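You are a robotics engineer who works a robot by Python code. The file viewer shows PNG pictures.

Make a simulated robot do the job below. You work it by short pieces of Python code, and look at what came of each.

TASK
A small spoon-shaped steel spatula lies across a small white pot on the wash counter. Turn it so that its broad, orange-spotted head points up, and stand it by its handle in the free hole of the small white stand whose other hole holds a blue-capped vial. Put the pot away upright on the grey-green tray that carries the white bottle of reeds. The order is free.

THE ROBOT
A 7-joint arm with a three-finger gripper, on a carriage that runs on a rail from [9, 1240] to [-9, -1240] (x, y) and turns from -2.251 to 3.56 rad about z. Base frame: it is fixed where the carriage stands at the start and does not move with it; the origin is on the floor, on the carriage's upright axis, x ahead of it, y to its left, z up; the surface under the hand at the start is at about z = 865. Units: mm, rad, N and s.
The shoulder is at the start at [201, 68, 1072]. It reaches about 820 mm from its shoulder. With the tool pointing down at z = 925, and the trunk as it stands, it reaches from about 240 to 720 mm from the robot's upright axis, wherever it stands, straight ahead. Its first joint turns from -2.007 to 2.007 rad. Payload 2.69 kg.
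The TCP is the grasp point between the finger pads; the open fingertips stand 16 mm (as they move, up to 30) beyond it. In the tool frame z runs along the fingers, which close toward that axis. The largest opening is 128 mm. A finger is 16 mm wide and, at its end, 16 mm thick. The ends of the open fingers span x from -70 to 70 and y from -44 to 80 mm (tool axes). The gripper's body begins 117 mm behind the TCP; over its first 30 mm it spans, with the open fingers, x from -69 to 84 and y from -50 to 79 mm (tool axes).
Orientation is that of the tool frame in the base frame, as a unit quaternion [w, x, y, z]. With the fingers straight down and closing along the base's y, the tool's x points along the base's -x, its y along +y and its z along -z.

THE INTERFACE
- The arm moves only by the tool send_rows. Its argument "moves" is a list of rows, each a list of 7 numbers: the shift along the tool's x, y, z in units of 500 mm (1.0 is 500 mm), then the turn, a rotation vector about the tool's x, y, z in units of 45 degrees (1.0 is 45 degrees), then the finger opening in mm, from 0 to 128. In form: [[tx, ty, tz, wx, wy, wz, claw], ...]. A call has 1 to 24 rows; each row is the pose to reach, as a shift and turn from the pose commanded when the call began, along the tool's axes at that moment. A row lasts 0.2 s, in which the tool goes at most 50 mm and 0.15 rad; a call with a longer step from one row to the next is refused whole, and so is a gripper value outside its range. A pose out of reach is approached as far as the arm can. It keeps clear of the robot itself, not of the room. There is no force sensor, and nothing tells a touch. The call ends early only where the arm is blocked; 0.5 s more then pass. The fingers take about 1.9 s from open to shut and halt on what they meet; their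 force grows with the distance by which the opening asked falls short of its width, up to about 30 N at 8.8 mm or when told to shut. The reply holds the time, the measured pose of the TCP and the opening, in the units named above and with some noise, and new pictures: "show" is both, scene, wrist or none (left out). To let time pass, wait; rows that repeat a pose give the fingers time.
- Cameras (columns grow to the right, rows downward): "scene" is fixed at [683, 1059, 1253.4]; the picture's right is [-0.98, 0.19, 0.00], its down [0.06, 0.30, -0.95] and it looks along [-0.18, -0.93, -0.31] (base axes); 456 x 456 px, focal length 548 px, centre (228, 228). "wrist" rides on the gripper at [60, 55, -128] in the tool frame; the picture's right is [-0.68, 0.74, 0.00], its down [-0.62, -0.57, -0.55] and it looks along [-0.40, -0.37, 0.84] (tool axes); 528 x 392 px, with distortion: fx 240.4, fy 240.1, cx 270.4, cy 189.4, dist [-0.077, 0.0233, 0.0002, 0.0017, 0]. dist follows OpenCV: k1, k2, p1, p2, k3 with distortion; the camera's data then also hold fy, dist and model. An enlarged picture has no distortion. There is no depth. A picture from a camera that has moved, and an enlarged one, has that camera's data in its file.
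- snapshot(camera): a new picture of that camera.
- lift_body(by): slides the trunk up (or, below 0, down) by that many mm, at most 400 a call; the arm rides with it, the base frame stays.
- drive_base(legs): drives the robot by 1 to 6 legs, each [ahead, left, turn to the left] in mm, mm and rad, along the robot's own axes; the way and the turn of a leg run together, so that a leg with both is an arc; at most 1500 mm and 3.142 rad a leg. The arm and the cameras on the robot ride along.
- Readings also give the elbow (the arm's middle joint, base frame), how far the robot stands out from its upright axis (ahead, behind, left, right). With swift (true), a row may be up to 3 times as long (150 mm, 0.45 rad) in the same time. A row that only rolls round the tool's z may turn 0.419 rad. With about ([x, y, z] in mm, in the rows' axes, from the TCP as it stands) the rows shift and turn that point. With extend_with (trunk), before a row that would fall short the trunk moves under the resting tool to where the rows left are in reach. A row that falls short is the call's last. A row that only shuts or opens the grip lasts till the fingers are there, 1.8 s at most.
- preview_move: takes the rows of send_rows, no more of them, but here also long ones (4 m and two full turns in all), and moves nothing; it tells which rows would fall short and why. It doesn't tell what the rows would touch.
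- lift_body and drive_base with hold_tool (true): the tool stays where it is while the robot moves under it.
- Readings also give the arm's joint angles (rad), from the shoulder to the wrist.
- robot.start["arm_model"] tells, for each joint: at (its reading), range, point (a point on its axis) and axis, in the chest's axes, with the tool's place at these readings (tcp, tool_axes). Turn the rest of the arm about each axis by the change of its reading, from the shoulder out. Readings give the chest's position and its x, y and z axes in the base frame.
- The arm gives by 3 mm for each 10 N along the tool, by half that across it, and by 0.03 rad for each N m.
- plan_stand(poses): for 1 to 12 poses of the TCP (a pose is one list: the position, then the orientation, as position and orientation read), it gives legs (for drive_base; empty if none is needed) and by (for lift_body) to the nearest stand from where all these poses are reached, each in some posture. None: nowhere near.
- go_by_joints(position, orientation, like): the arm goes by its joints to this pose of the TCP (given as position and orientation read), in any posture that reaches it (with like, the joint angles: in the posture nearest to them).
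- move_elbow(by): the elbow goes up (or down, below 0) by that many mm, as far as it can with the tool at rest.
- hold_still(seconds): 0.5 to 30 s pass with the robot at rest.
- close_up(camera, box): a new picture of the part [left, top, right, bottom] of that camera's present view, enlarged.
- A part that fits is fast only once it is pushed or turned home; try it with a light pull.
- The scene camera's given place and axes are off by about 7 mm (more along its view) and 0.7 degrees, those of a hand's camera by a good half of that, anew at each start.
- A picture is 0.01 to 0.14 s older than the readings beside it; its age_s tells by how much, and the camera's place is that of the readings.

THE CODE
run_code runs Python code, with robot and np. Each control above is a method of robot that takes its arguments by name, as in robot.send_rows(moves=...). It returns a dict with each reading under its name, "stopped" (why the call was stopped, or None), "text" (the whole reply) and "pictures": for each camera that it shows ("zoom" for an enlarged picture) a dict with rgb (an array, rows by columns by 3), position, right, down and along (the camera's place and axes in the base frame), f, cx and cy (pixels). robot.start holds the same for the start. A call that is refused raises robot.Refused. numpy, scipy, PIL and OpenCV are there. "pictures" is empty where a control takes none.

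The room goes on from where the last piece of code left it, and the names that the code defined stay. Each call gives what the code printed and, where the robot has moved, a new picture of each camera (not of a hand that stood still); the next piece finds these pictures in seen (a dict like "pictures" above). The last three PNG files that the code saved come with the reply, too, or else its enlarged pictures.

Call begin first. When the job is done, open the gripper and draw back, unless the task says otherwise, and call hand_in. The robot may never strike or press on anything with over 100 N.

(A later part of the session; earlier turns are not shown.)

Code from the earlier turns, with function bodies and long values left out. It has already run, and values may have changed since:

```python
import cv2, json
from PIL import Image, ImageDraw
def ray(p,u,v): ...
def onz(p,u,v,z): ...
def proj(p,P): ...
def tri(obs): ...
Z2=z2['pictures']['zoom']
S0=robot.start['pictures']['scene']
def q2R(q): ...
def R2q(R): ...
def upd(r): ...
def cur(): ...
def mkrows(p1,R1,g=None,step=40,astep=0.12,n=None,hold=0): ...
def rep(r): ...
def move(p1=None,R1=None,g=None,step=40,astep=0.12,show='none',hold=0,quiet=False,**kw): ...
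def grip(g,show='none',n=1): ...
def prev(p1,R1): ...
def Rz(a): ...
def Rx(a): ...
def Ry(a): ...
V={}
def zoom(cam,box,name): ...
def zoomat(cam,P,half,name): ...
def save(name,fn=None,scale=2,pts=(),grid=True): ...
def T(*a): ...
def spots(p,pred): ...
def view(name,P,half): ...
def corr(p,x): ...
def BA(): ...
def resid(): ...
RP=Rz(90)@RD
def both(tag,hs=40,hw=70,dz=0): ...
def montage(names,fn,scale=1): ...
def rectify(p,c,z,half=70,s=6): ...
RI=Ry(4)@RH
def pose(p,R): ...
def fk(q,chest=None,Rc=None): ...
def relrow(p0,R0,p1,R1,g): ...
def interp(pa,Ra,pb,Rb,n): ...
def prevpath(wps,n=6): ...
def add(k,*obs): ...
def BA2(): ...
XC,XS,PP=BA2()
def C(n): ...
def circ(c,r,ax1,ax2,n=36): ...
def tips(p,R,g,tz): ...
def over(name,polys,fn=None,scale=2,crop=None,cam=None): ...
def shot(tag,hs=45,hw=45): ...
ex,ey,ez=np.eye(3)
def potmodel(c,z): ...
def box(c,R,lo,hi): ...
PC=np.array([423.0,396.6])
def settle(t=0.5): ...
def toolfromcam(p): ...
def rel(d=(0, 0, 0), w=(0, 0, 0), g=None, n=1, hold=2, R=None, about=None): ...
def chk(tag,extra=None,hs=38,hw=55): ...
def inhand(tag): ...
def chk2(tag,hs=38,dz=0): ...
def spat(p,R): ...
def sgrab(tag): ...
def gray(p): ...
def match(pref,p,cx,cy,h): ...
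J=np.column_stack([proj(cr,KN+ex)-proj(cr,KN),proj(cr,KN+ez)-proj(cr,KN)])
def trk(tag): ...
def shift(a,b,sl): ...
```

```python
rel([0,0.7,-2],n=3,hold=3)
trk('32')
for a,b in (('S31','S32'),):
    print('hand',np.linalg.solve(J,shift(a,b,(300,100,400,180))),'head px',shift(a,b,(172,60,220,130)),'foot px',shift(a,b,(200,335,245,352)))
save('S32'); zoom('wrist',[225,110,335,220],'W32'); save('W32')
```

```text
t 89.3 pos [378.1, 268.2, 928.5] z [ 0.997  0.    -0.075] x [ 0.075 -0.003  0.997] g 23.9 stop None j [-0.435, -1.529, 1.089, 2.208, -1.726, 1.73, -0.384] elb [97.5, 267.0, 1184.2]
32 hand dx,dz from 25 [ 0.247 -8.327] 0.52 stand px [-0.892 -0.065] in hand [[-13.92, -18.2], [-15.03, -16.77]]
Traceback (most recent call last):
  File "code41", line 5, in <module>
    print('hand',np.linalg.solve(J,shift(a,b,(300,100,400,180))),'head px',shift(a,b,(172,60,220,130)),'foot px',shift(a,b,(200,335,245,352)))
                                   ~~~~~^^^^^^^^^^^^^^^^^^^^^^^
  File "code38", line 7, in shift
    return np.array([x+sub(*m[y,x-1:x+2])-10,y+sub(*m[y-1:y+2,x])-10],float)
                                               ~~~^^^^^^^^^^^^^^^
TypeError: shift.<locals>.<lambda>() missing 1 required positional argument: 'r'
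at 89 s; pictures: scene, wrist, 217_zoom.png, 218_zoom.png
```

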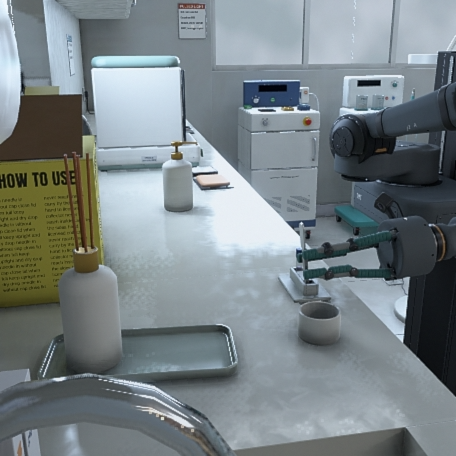

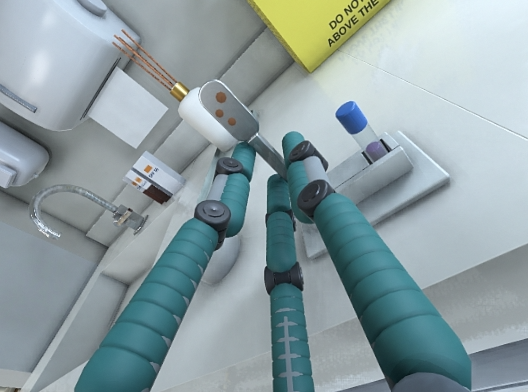

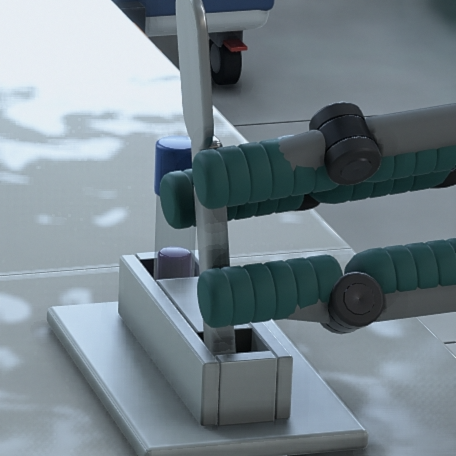

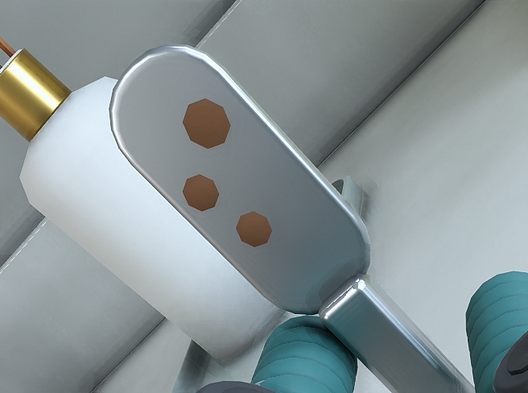

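```python
def spotc(p):
    im=np.asarray(p['rgb']).astype(float)
    mask=((im[...,0]-im[...,2]>14)&(im[...,0]>im[...,1]+8)).astype(np.uint8)
    n,lab,st,ce=cv2.connectedComponentsWithStats(mask)
    return [(ce[i],st[i,4]) for i in range(1,n) if st[i,4]>300]
for t in ('H30','H31','H32'):
    print(t,[(c.round(1).tolist(),int(a)) for c,a in spotc(V[t]) if 170<c[0]<300 and 100<c[1]<260])
d=np.abs(gray(V['S31'])-gray(V['S32'])); 
Image.fromarray(np.dstack([gray(V['S31']),gray(V['S32']),gray(V['S32'])]).astype(np.uint8)).resize((912,912),Image.BICUBIC).save('diff.png')
zoom('wrist',[225,110,335,220],'W32'); save('W32')
```

```text
H30 [([220.0, 141.3], 1742), ([214.5, 210.3], 984), ([268.4, 245.2], 921)]
H31 [([224.7, 134.8], 1705), ([217.7, 203.0], 965), ([270.1, 239.2], 902)]
H32 [([206.1, 123.1], 1738), ([200.2, 192.3], 984), ([253.4, 228.6], 931)]
at 89 s; pictures: diff.png, W32.png
```

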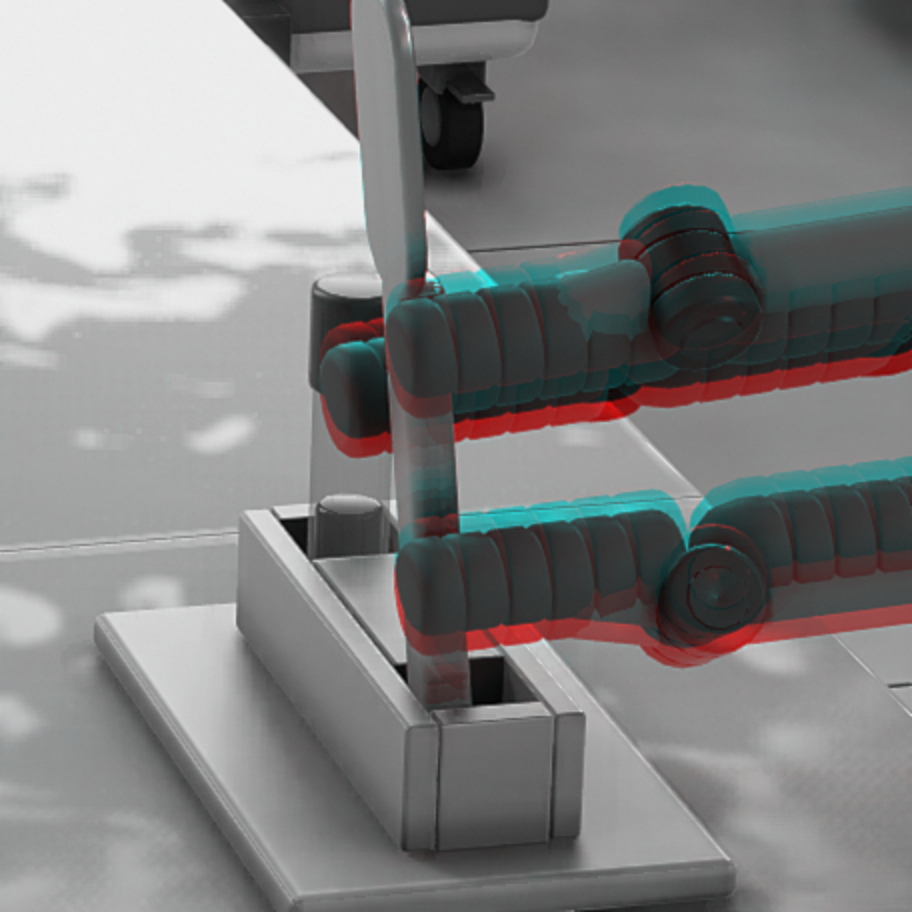

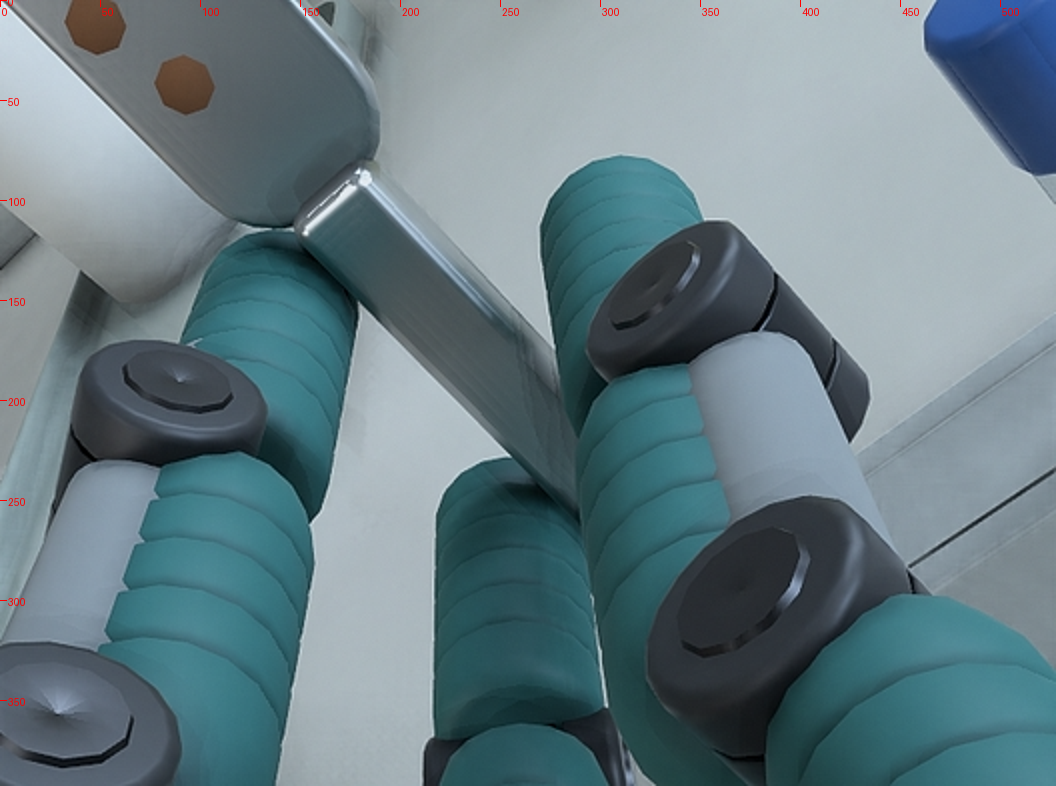

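```python
grip(29,n=5)
p=sgrab('33'); zoom('wrist',[190,70,280,160],'H33')
print([(c.round(1).tolist(),int(a)) for c,a in spotc(V['H33']) if 170<c[0]<300 and 100<c[1]<260])
settle(2.0)
zoom('wrist',[190,70,280,160],'H34')
print([(c.round(1).tolist(),int(a)) for c,a in spotc(V['H34']) if 170<c[0]<300 and 100<c[1]<260])
zoom('wrist',[225,110,335,220],'W34'); save('W34'); sgrab('34'); save('S34')
```

```text
t 90.7 pos [378.1, 268.2, 928.5] z [ 0.997  0.    -0.075] x [ 0.075 -0.003  0.997] g 29.2 stop None j [-0.435, -1.529, 1.089, 2.208, -1.726, 1.73, -0.384] elb [97.5, 267.0, 1184.2]
[([201.3, 128.2], 1699), ([196.0, 196.7], 956), ([248.8, 232.6], 907)]
[([201.5, 128.1], 1699), ([196.0, 196.6], 965), ([248.8, 232.5], 906)]
at 93 s; pictures: scene, wrist, W34.png, S34.png
```

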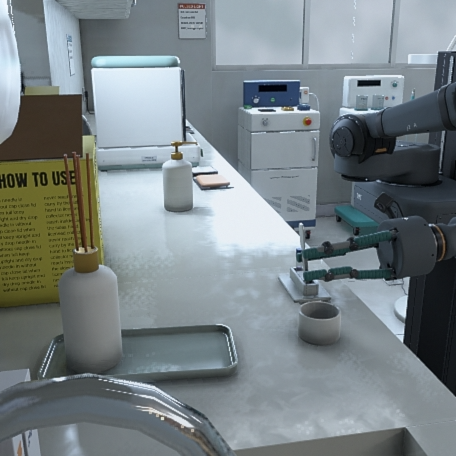

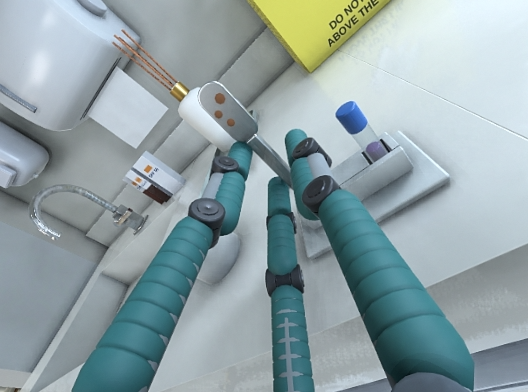

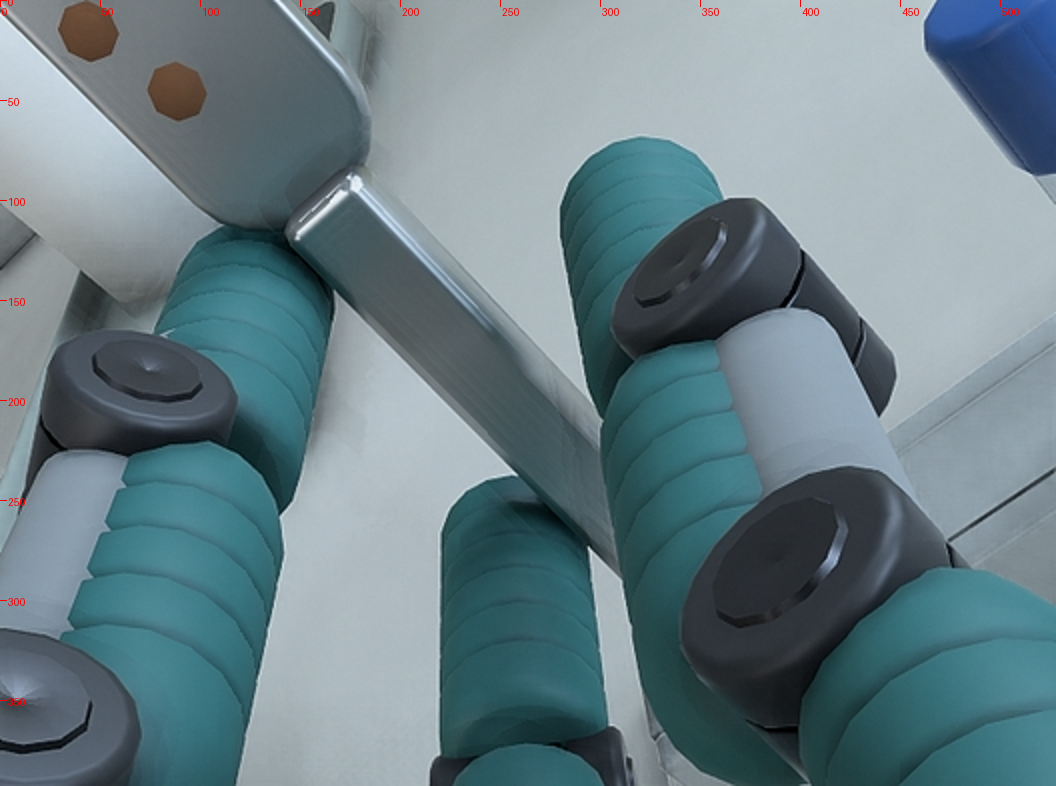

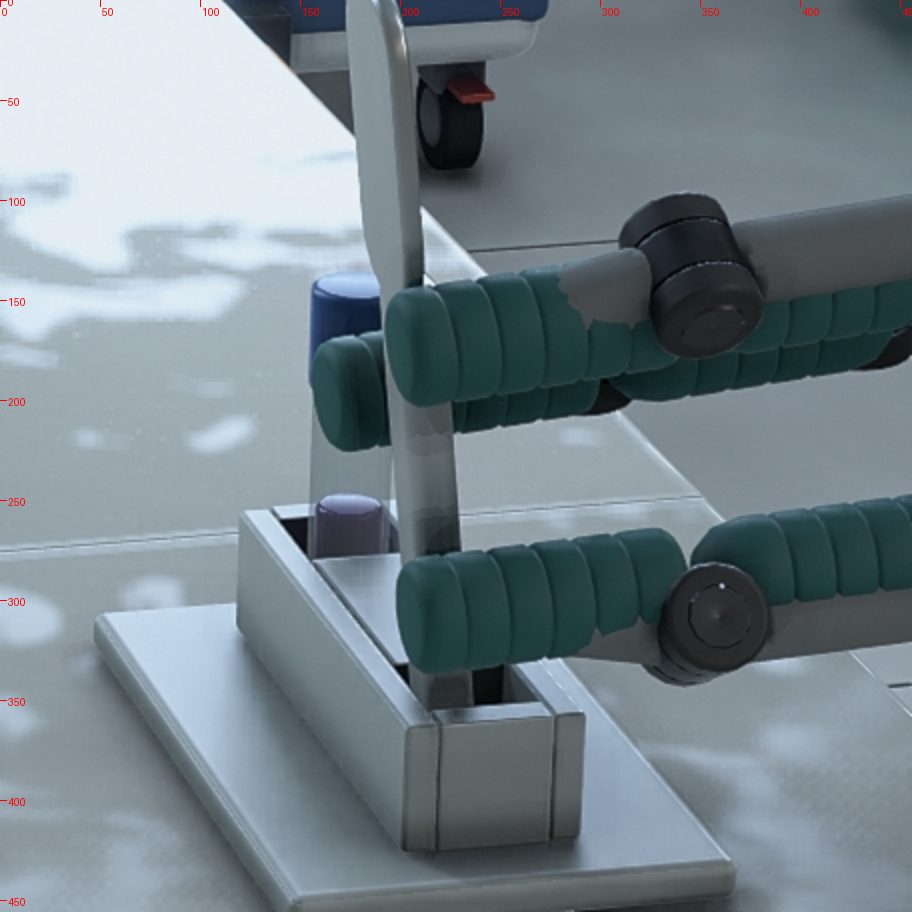

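```python
def spw(tag):
    p=zoom('wrist',[170,55,290,175],'H'+tag); cs=sorted(spotc(p),key=lambda t:-t[1])
    pc=C('H'+tag); cs=[c for c,a in cs if a<2500 and 120<c[0]<330 and 60<c[1]<280]
    print(tag,[c.round(1).tolist() for c in cs]); return cs
spw('34')
for i in range(3):
    rel([0,2,0],n=5,hold=2); spw('35_%d'%i); sgrab('35_%d'%i)
montage(['S35_0','S35_1','S35_2'],'m1'); zoom('wrist',[225,110,335,220],'W35'); save('W35')
```

```text
34 [[234.8, 147.7], [230.8, 198.8], [270.1, 225.6]]
t 94.3 pos [380.0, 270.7, 927.8] z [ 0.997  0.    -0.072] x [ 0.072 -0.003  0.997] g 29.2 stop None j [-0.44, -1.52, 1.091, 2.199, -1.731, 1.735, -0.391] elb [101.1, 271.0, 1181.5]
35_0 [[237.6, 140.6], [234.0, 192.3], [273.7, 218.8]]
t 95.7 pos [377.5, 273.4, 928.3] z [ 0.997  0.    -0.072] x [ 0.072 -0.003  0.997] g 28.9 stop None j [-0.445, -1.513, 1.091, 2.192, -1.733, 1.737, -0.398] elb [101.1, 271.0, 1181.5]
35_1 [[245.3, 132.1], [241.4, 184.1], [281.2, 210.9]]
t 97.2 pos [379.7, 275.7, 929.2] z [ 0.997 -0.001 -0.072] x [ 0.072 -0.004  0.997] g 29.3 stop None j [-0.449, -1.508, 1.087, 2.19, -1.735, 1.74, -0.405] elb [99.3, 274.2, 1184.5]
35_2 [[255.9, 129.3], [251.7, 181.5], [123.0, 101.3], [291.2, 208.4]]
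at 97 s; pictures: scene, wrist, m1.png, W35.png
```

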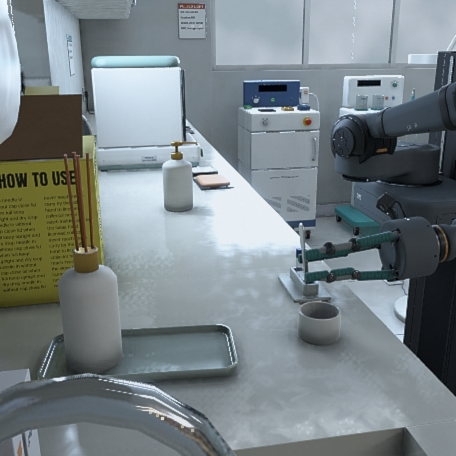

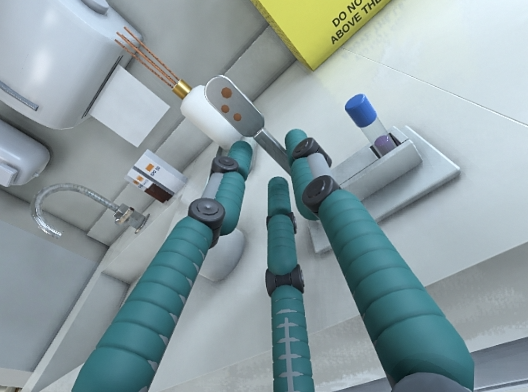

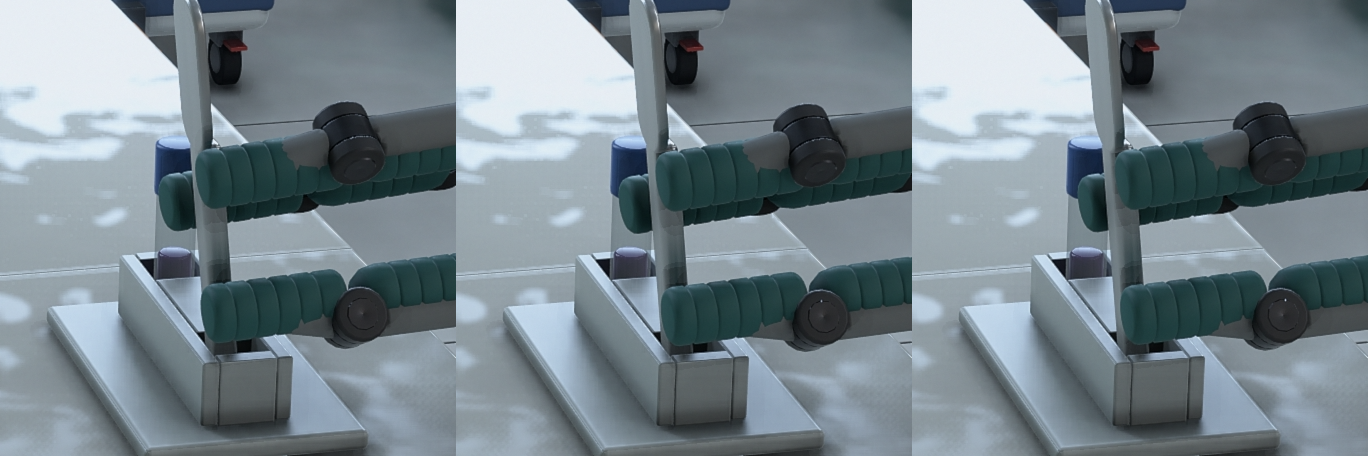

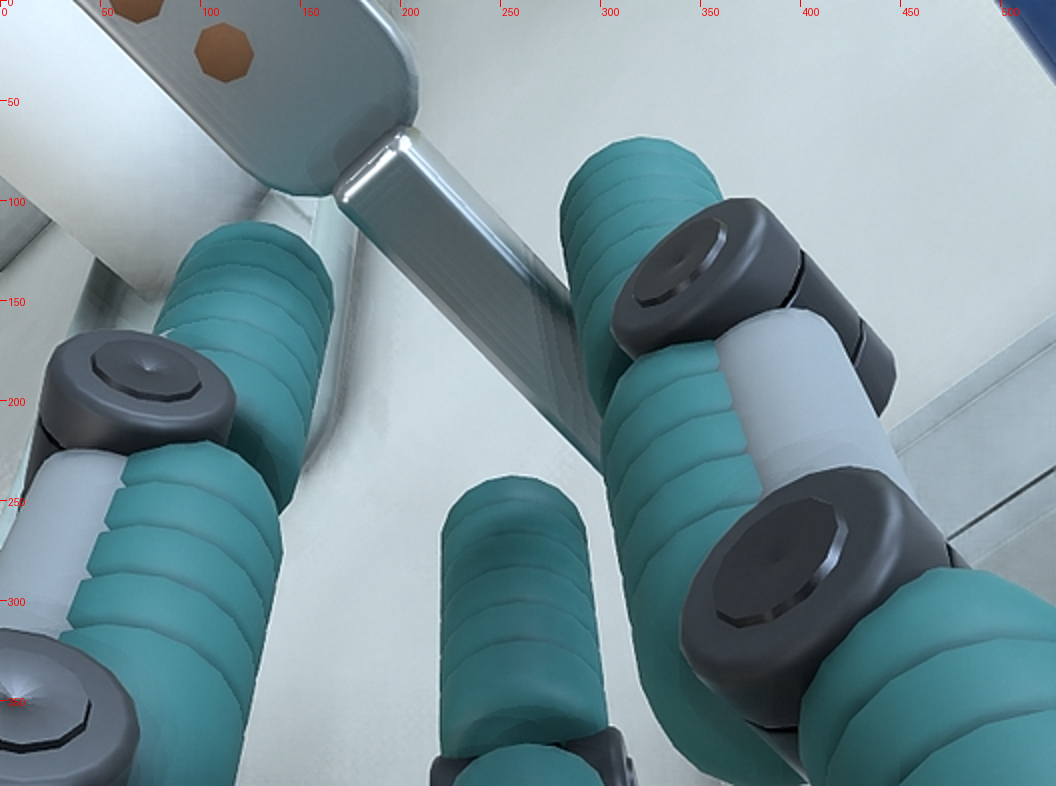

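```python
rel([0,-1.5,0],n=2,hold=1)
rel([-16,0,1],n=6,hold=1)
rel([-30,0,4],n=4,hold=2)
zoomat('scene',[398,264,925],55,'S36'); save('S36')
zoomat('wrist',[398,264,935],80,'W36'); save('W36')
```

```text
t 97.9 pos [378.5, 272.8, 929.0] z [ 0.997  0.    -0.072] x [ 0.072 -0.003  0.997] g 28.5 stop None j [-0.445, -1.511, 1.089, 2.194, -1.735, 1.738, -0.4] elb [99.6, 272.1, 1184.1]
t 99.6 pos [362.0, 273.0, 930.4] z [ 0.997  0.    -0.073] x [ 0.073 -0.003  0.997] g 28.5 stop None j [-0.48, -1.532, 1.086, 2.187, -1.677, 1.733, -0.408] elb [82.8, 268.8, 1188.5]
t 100.9 pos [333.4, 272.7, 934.0] z [ 0.997  0.002 -0.072] x [ 0.072 -0.004  0.997] g 29.0 stop None j [-0.541, -1.566, 1.072, 2.18, -1.581, 1.733, -0.433] elb [59.4, 264.3, 1188.9]
at 101 s; pictures: scene, wrist, S36.png, W36.png
```

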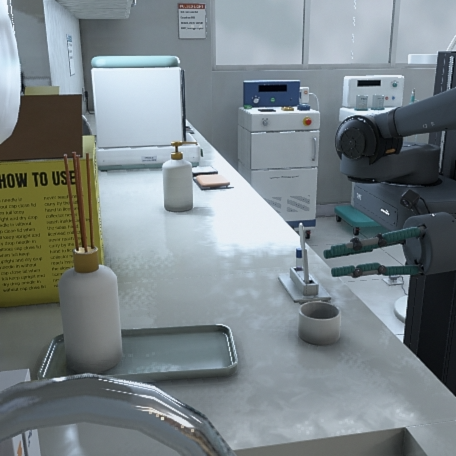

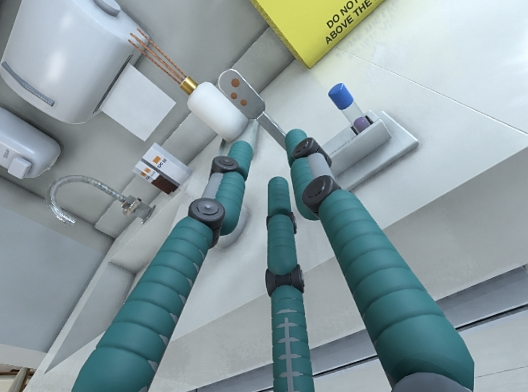

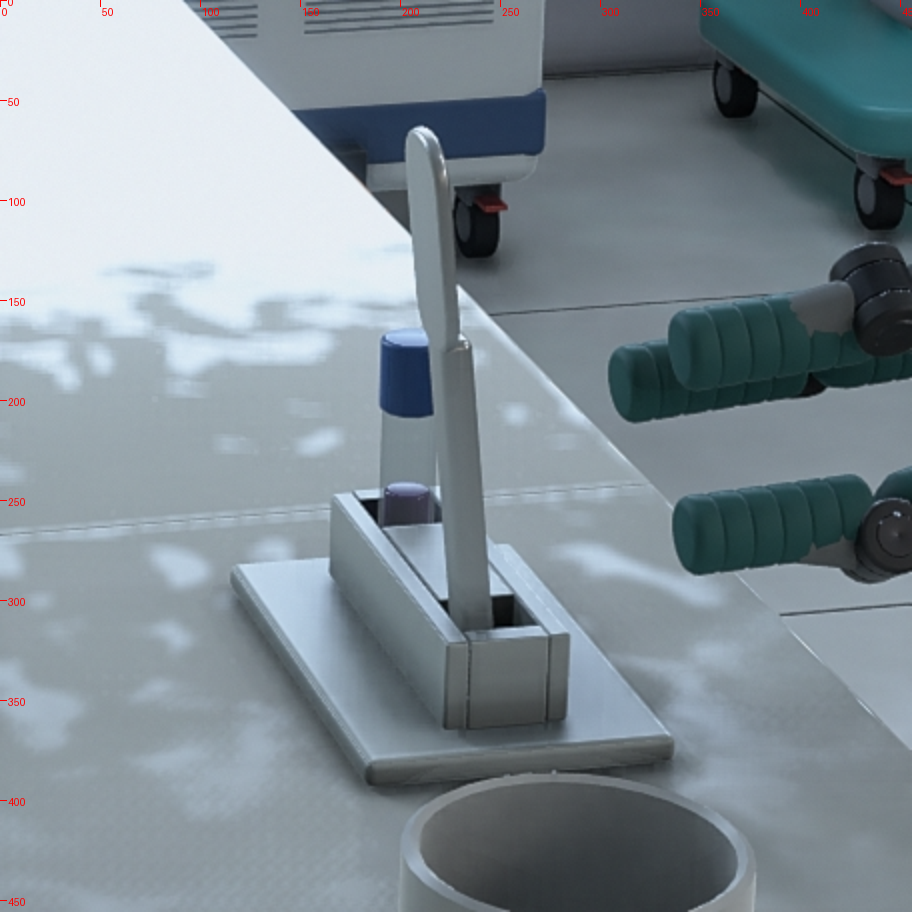

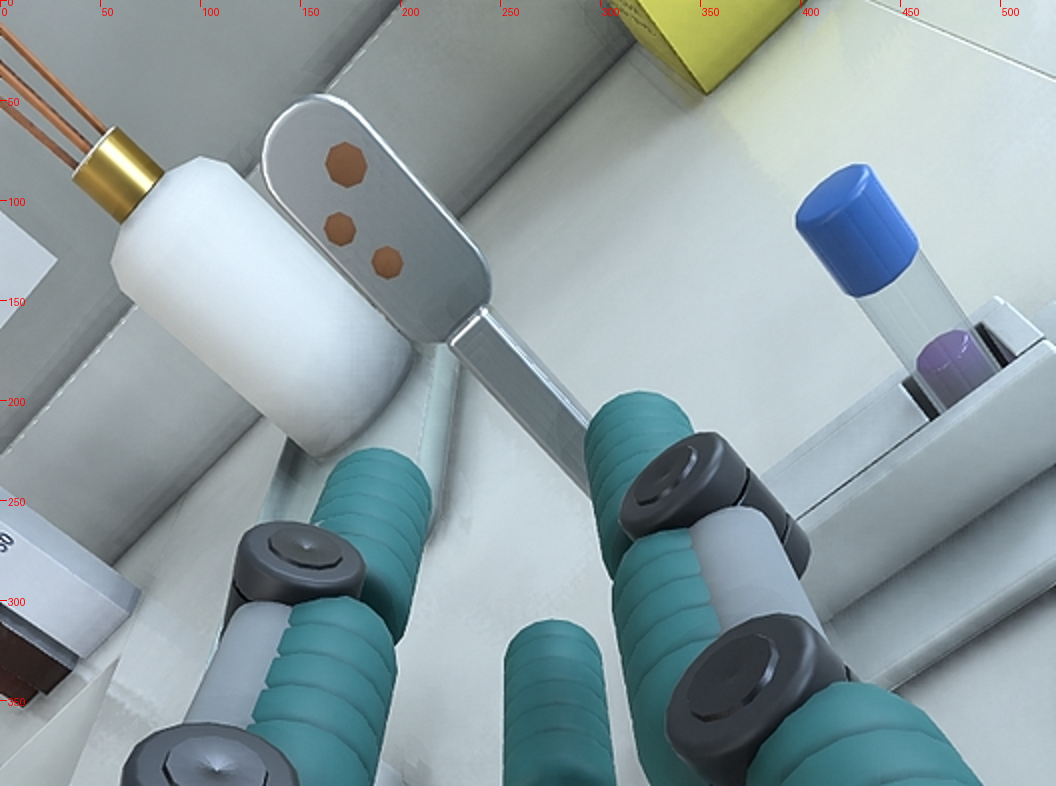

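```python
ref2=zoom('scene',[265,205,365,315],'Sref2')
prevpath([([333,300,1080],RI),([423,397,1070],RP)],n=10)
r=move([333,300,1080],RI,step=25)
r=move([423,397,1070],RP,astep=0.1,hold=1)
for ps in ([pose([423,397,910],RP),pose([423,397,1020],RP),pose([615,405,912],RP),pose([615,405,1000],RP)],):
    print(robot.plan_stand(poses=ps)['text'])
```

```text
every row is in reach
t 102.6 pos [332.7, 302.8, 1078.3] z [ 0.997 -0.004 -0.075] x [0.075 0.004 0.997] g 28.7 stop None j [-0.691, -1.353, 0.539, 2.3, -1.758, 2.004, -0.937] elb [100.4, 209.6, 1311.6]
t 107.6 pos [422.3, 396.5, 1070.8] z [ 0.003  0.    -1.   ] x [ 0. -1.  0.] g 28.7 stop None j [-0.581, -0.419, 0.62, 0.869, -0.679, 2.026, -1.248] elb [296.6, 203.8, 1294.5]
legs: [[1.3, 294.7, 0.0]]
by: 100.0
at 108 s; pictures: scene, wrist, 249_zoom.png
```

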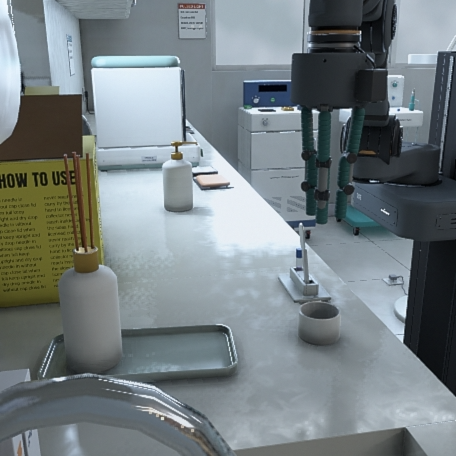

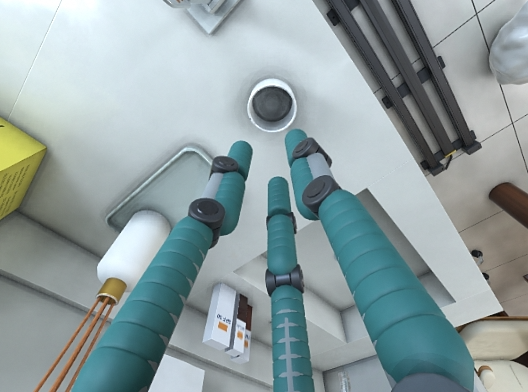

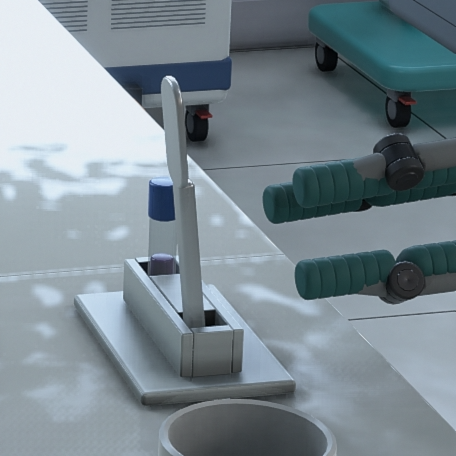

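```python
V['w40']=seen['wrist']; w=C('w40')
print('bag',[onz(w,490,50,z_) for z_ in (0,150,300)],[onz(w,505,10,z_) for z_ in (0,150)])
print('leg',onz(w,495,190,0),'rail',onz(w,400,100,30),onz(w,450,90,30))
zoom('wrist',[90,130,250,260],'a40')
rectify(C('a40'),(660,405),877,half=150,s=3).save('r40.png')
rectify(corr(Z2,XS),(660,405),877,half=150,s=3).save('r41.png')
```

```text
bag [array([-324.323, 1024.056,    0.   ]), array([-237.388,  938.396,  150.   ]), array([-150.454,  852.736,  300.   ])] [array([-411.614,  910.383,    0.   ]), array([-313.758,  838.945,  150.   ])]
leg [-125.884 1862.266    0.   ] rail [ 93.825 940.786  30.   ] [-110.012 1056.368   30.   ]
at 108 s; pictures: r40.png, r41.png
```

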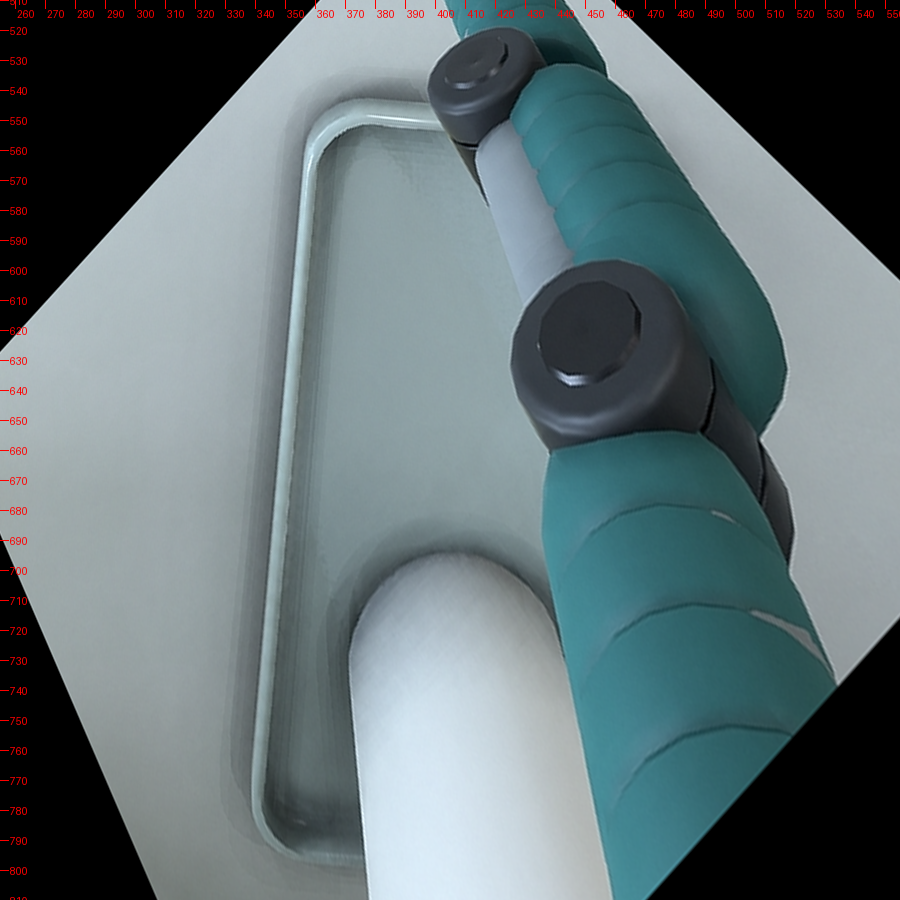

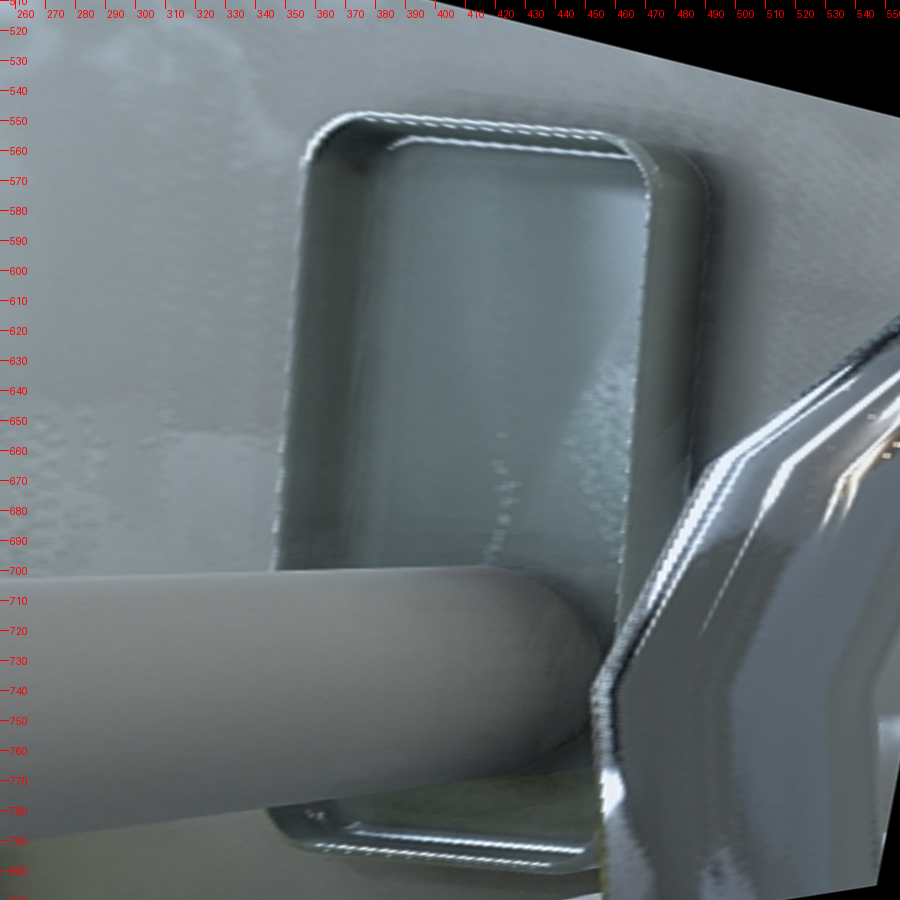

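```python
r=upd(robot.drive_base(legs=[[0,300,0]],hold_tool=True)); rep(r); print(r['robot x, y, heading'])
grip(84)
prevpath([([423,397,910],RP),([423,397,960],RP),([612,411,960],RP),([612,411,910],RP)],n=5)
r=move([423,397,975],RP,step=25,hold=3)
zoomat('wrist',[423,397,895],60,'W42'); zoomat('scene',[423,397,920],60,'S42')
p,R=toolfromcam(V['W42']); print(p)
pl=[potmodel(PC,905)+[circ([*PC,865],30,ex,ey)],tips(p,R,84,26)]
over('S42',pl); over('W42',pl)
```

```text
t 114.0 pos [421.2, 395.1, 1070.6] z [ 0.004 -0.001 -1.   ] x [ 0.008 -1.     0.001] g 28.7 stop None j [0.124, -0.799, -0.031, 1.841, -0.471, 1.583, -1.367] elb [235.3, 247.0, 1371.8]
[2.7, 249.2, 0.001]
t 115.0 pos [421.2, 395.1, 1070.6] z [ 0.004 -0.001 -1.   ] x [ 0.008 -1.     0.001] g 83.9 stop None j [0.124, -0.799, -0.031, 1.841, -0.471, 1.583, -1.367] elb [235.3, 247.0, 1371.8]
every row is in reach
t 116.4 pos [422.5, 396.3, 974.9] z [ 0.     0.003 -1.   ] x [-0.003 -1.    -0.003] g 83.9 stop None j [0.141, -0.826, 0.079, 2.138, -0.29, 1.08, -1.171] elb [261.0, 262.4, 1366.1]
[422.508 396.282 974.508]
at 116 s; pictures: scene, wrist, o_S42.png, o_W42.png
```

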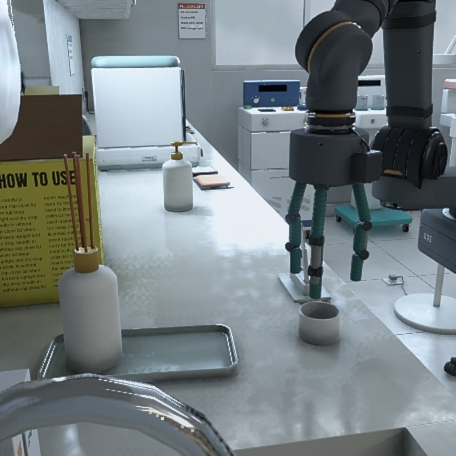

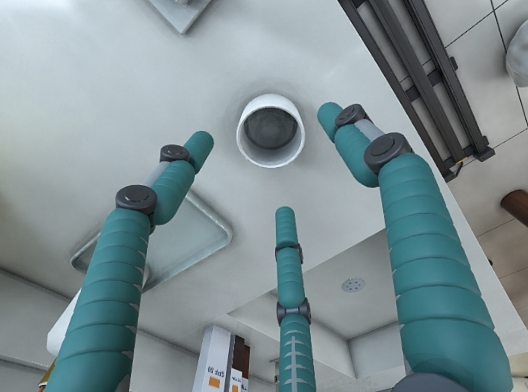

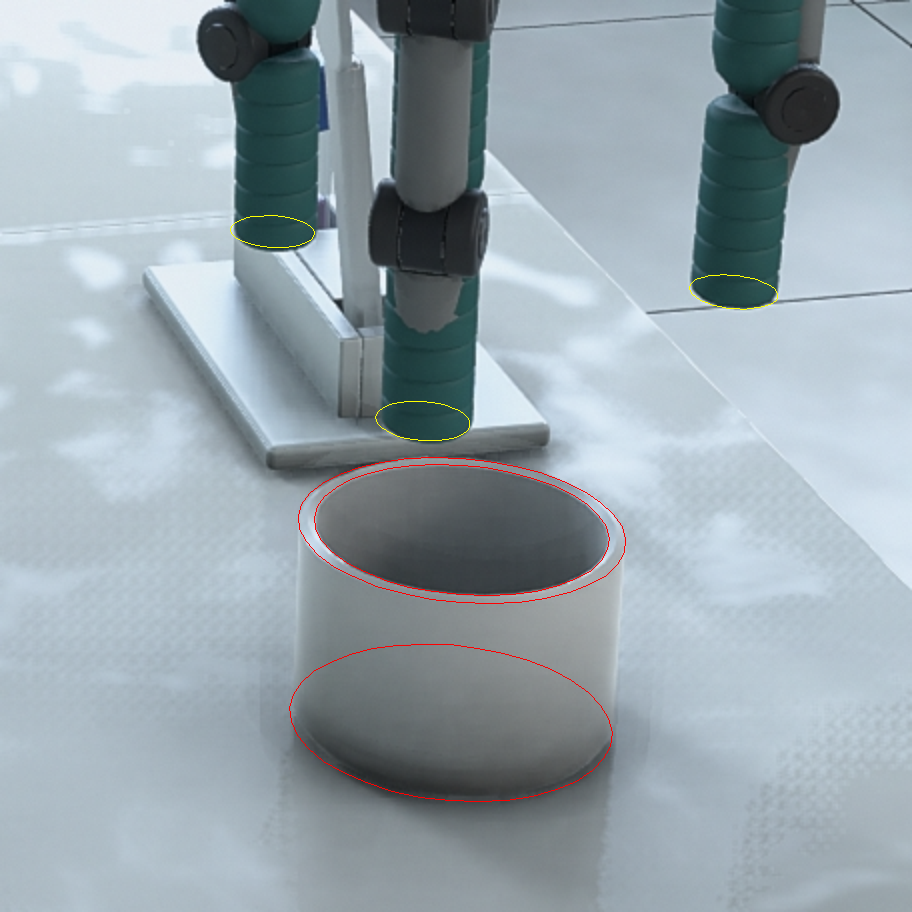

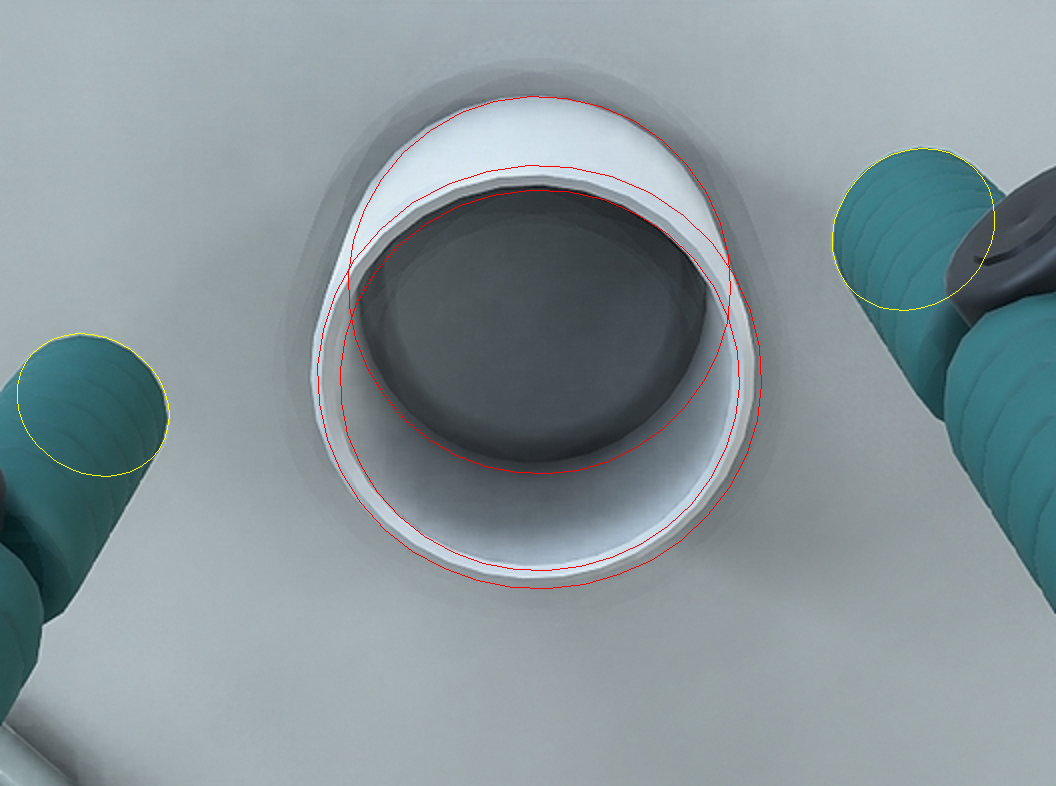

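```python
rel([0.7,0,-67],n=6,hold=2)
grip(66,n=2)
grip(55,n=3)
zoomat('scene',[423,397,900],50,'S43')
rel([0,0,20],n=4,hold=2)
zoomat('scene',[423,397,900],50,'S44')
montage(['S43','S44'],'m1')
```

```text
t 118.1 pos [422.5, 397.7, 907.5] z [ 0.     0.003 -1.   ] x [-0.006 -1.    -0.003] g 83.9 stop None j [0.155, -0.84, 0.236, 2.269, -0.188, 0.738, -1.07] elb [295.7, 289.6, 1355.0]
t 119.1 pos [422.5, 397.6, 907.6] z [ 0.     0.003 -1.   ] x [-0.003 -1.    -0.003] g 65.7 stop None j [0.155, -0.84, 0.234, 2.269, -0.188, 0.738, -1.07] elb [295.4, 292.6, 1354.3]
t 120.3 pos [422.5, 397.6, 907.6] z [ 0.     0.003 -1.   ] x [-0.003 -1.    -0.003] g 60.2 stop None j [0.155, -0.84, 0.234, 2.269, -0.188, 0.738, -1.072] elb [295.4, 292.6, 1354.3]
t 121.6 pos [424.6, 397.7, 927.9] z [ 0.     0.003 -1.   ] x [-0.003 -1.    -0.003] g 60.2 stop None j [0.148, -0.833, 0.185, 2.234, -0.218, 0.838, -1.1] elb [284.4, 282.8, 1357.2]
at 122 s; pictures: scene, wrist, m1.png
```

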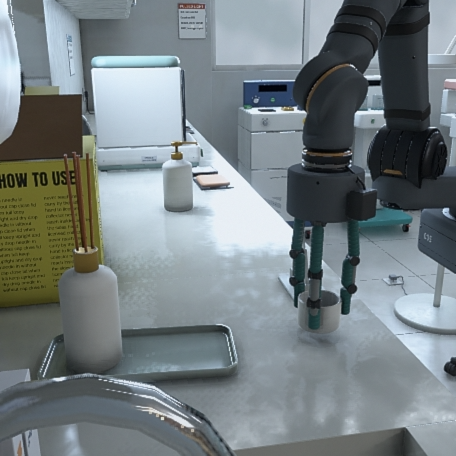

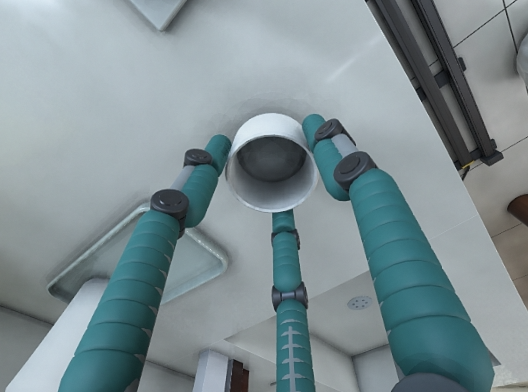

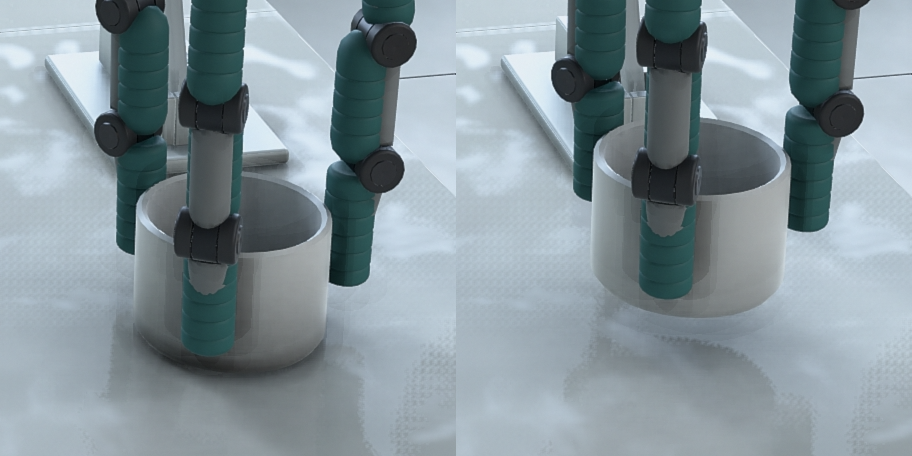

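```python
r=move([440,400,950],RP,step=15)
r=move([608,411,945],RP,step=22,hold=3)
zoomat('scene',[630,411,915],85,'S45'); save('S45')
```

```text
t 122.4 pos [438.9, 399.2, 950.0] z [-0.001  0.004 -1.   ] x [-0.003 -1.    -0.004] g 60.2 stop None j [0.148, -0.798, 0.173, 2.131, -0.257, 0.976, -1.173] elb [283.8, 281.8, 1359.1]
t 124.6 pos [608.7, 411.6, 944.2] z [ 0.001 -0.004 -1.   ] x [ 0.003 -1.     0.004] g 59.7 stop None j [0.061, -0.473, 0.644, 1.37, -0.377, 1.33, -1.531] elb [400.4, 323.1, 1293.6]
at 125 s; pictures: scene, wrist, S45.png
```

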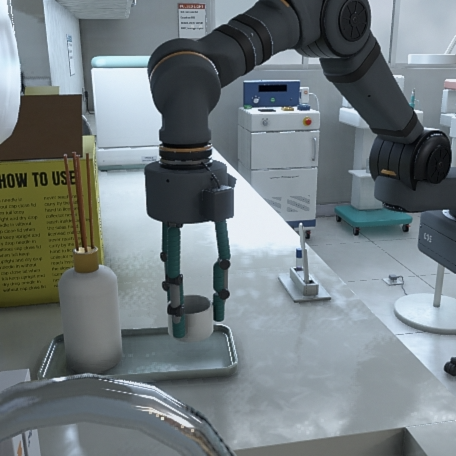

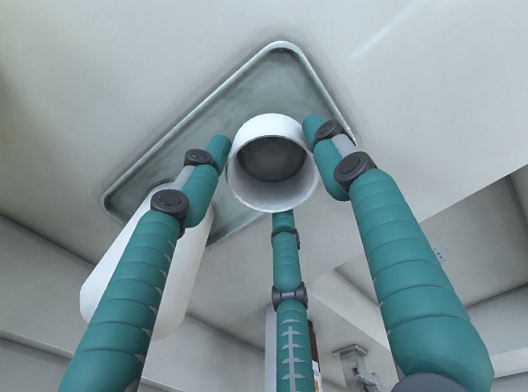

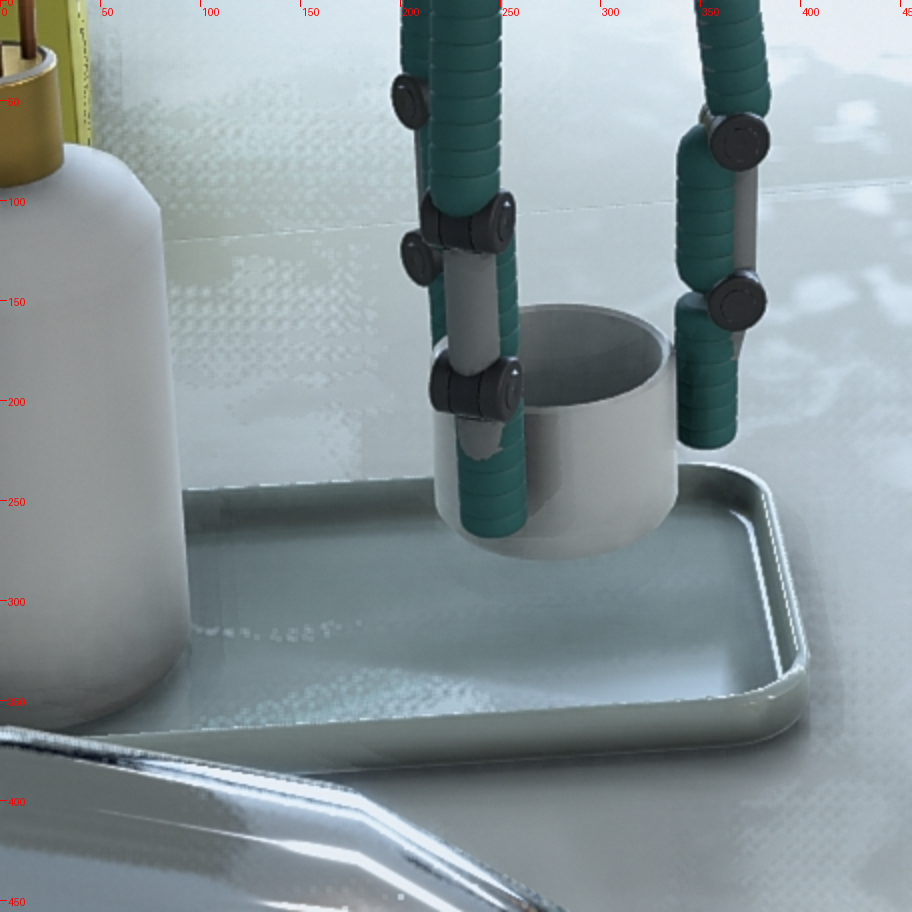

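```python
rel([7,0,-30],n=6,hold=3)
u,v=proj(corr(S0,XS),[616,411,895]); SB=[int(u-45),int(v-45),int(u+45),int(v+45)]
sgrab('46'); cr=C('S46'); pp,RR=cur(); KN=pp+RR@np.array([0,52,-8]); ku,kv=proj(cr,KN); print(ku,kv)
J=np.column_stack([proj(cr,KN+ex)-proj(cr,KN),proj(cr,KN+ez)-proj(cr,KN)])
def trk2(tag):
    p=sgrab(tag); d,m=match(V['S46'],p,int(ku),int(kv),30); print(tag,np.linalg.solve(J,d),round(m,2))
for i in range(2):
    rel([0,0,-1.5],n=2,hold=3); trk2('47_%d'%i)
save('S47_1')
```

```text
t 126.5 pos [615.0, 410.6, 915.5] z [-0.001 -0.004 -1.   ] x [ 0.003 -1.     0.004] g 59.7 stop None j [0.07, -0.476, 0.705, 1.384, -0.346, 1.239, -1.504] elb [415.8, 323.4, 1276.5]
429.29056378126717 113.32826615829168
t 127.6 pos [616.4, 412.3, 911.8] z [-0.001 -0.004 -1.   ] x [ 0.003 -1.     0.004] g 59.7 stop None j [0.068, -0.475, 0.71, 1.379, -0.346, 1.237, -1.504] elb [412.5, 325.7, 1277.3]
47_0 [ 0.809 -1.81 ] 1.0
t 128.7 pos [616.2, 412.2, 913.3] z [ 0.    -0.003 -1.   ] x [ 0.003 -1.     0.003] g 59.7 stop None j [0.07, -0.475, 0.712, 1.381, -0.344, 1.234, -1.504] elb [412.5, 325.7, 1277.3]
47_1 [ 0.877 -2.392] 0.99
at 129 s; pictures: scene, wrist, S47_1.png
```

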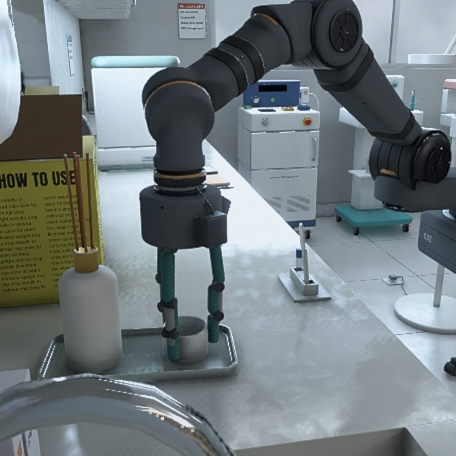

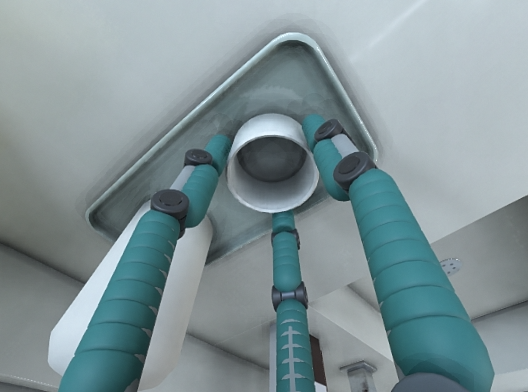

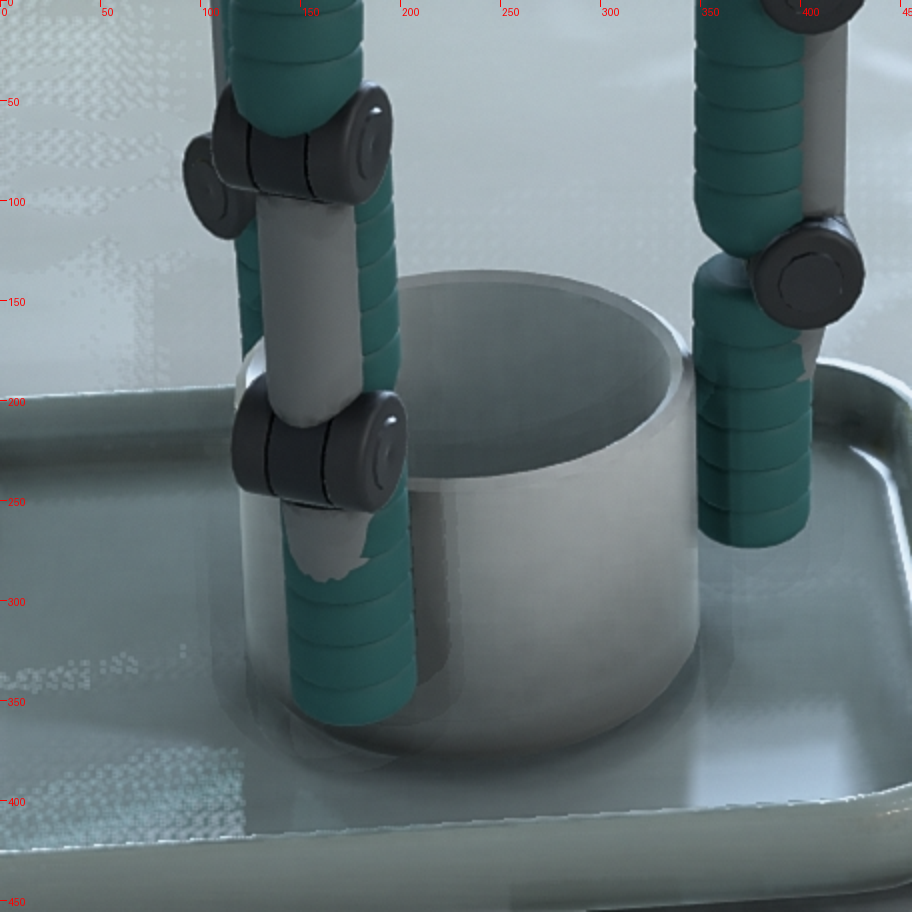

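```python
rel([0,0,-1.5],n=2,hold=3); trk2('48')
```

```text
t 129.8 pos [616.2, 412.2, 913.2] z [ 0.001  0.001 -1.   ] x [ 0.003 -1.    -0.001] g 59.7 stop None j [0.07, -0.475, 0.712, 1.381, -0.34, 1.232, -1.506] elb [413.8, 323.9, 1278.7]
48 [ 0.868 -2.457] 1.0
at 130 s; pictures: scene, wrist, 287_zoom.png
```

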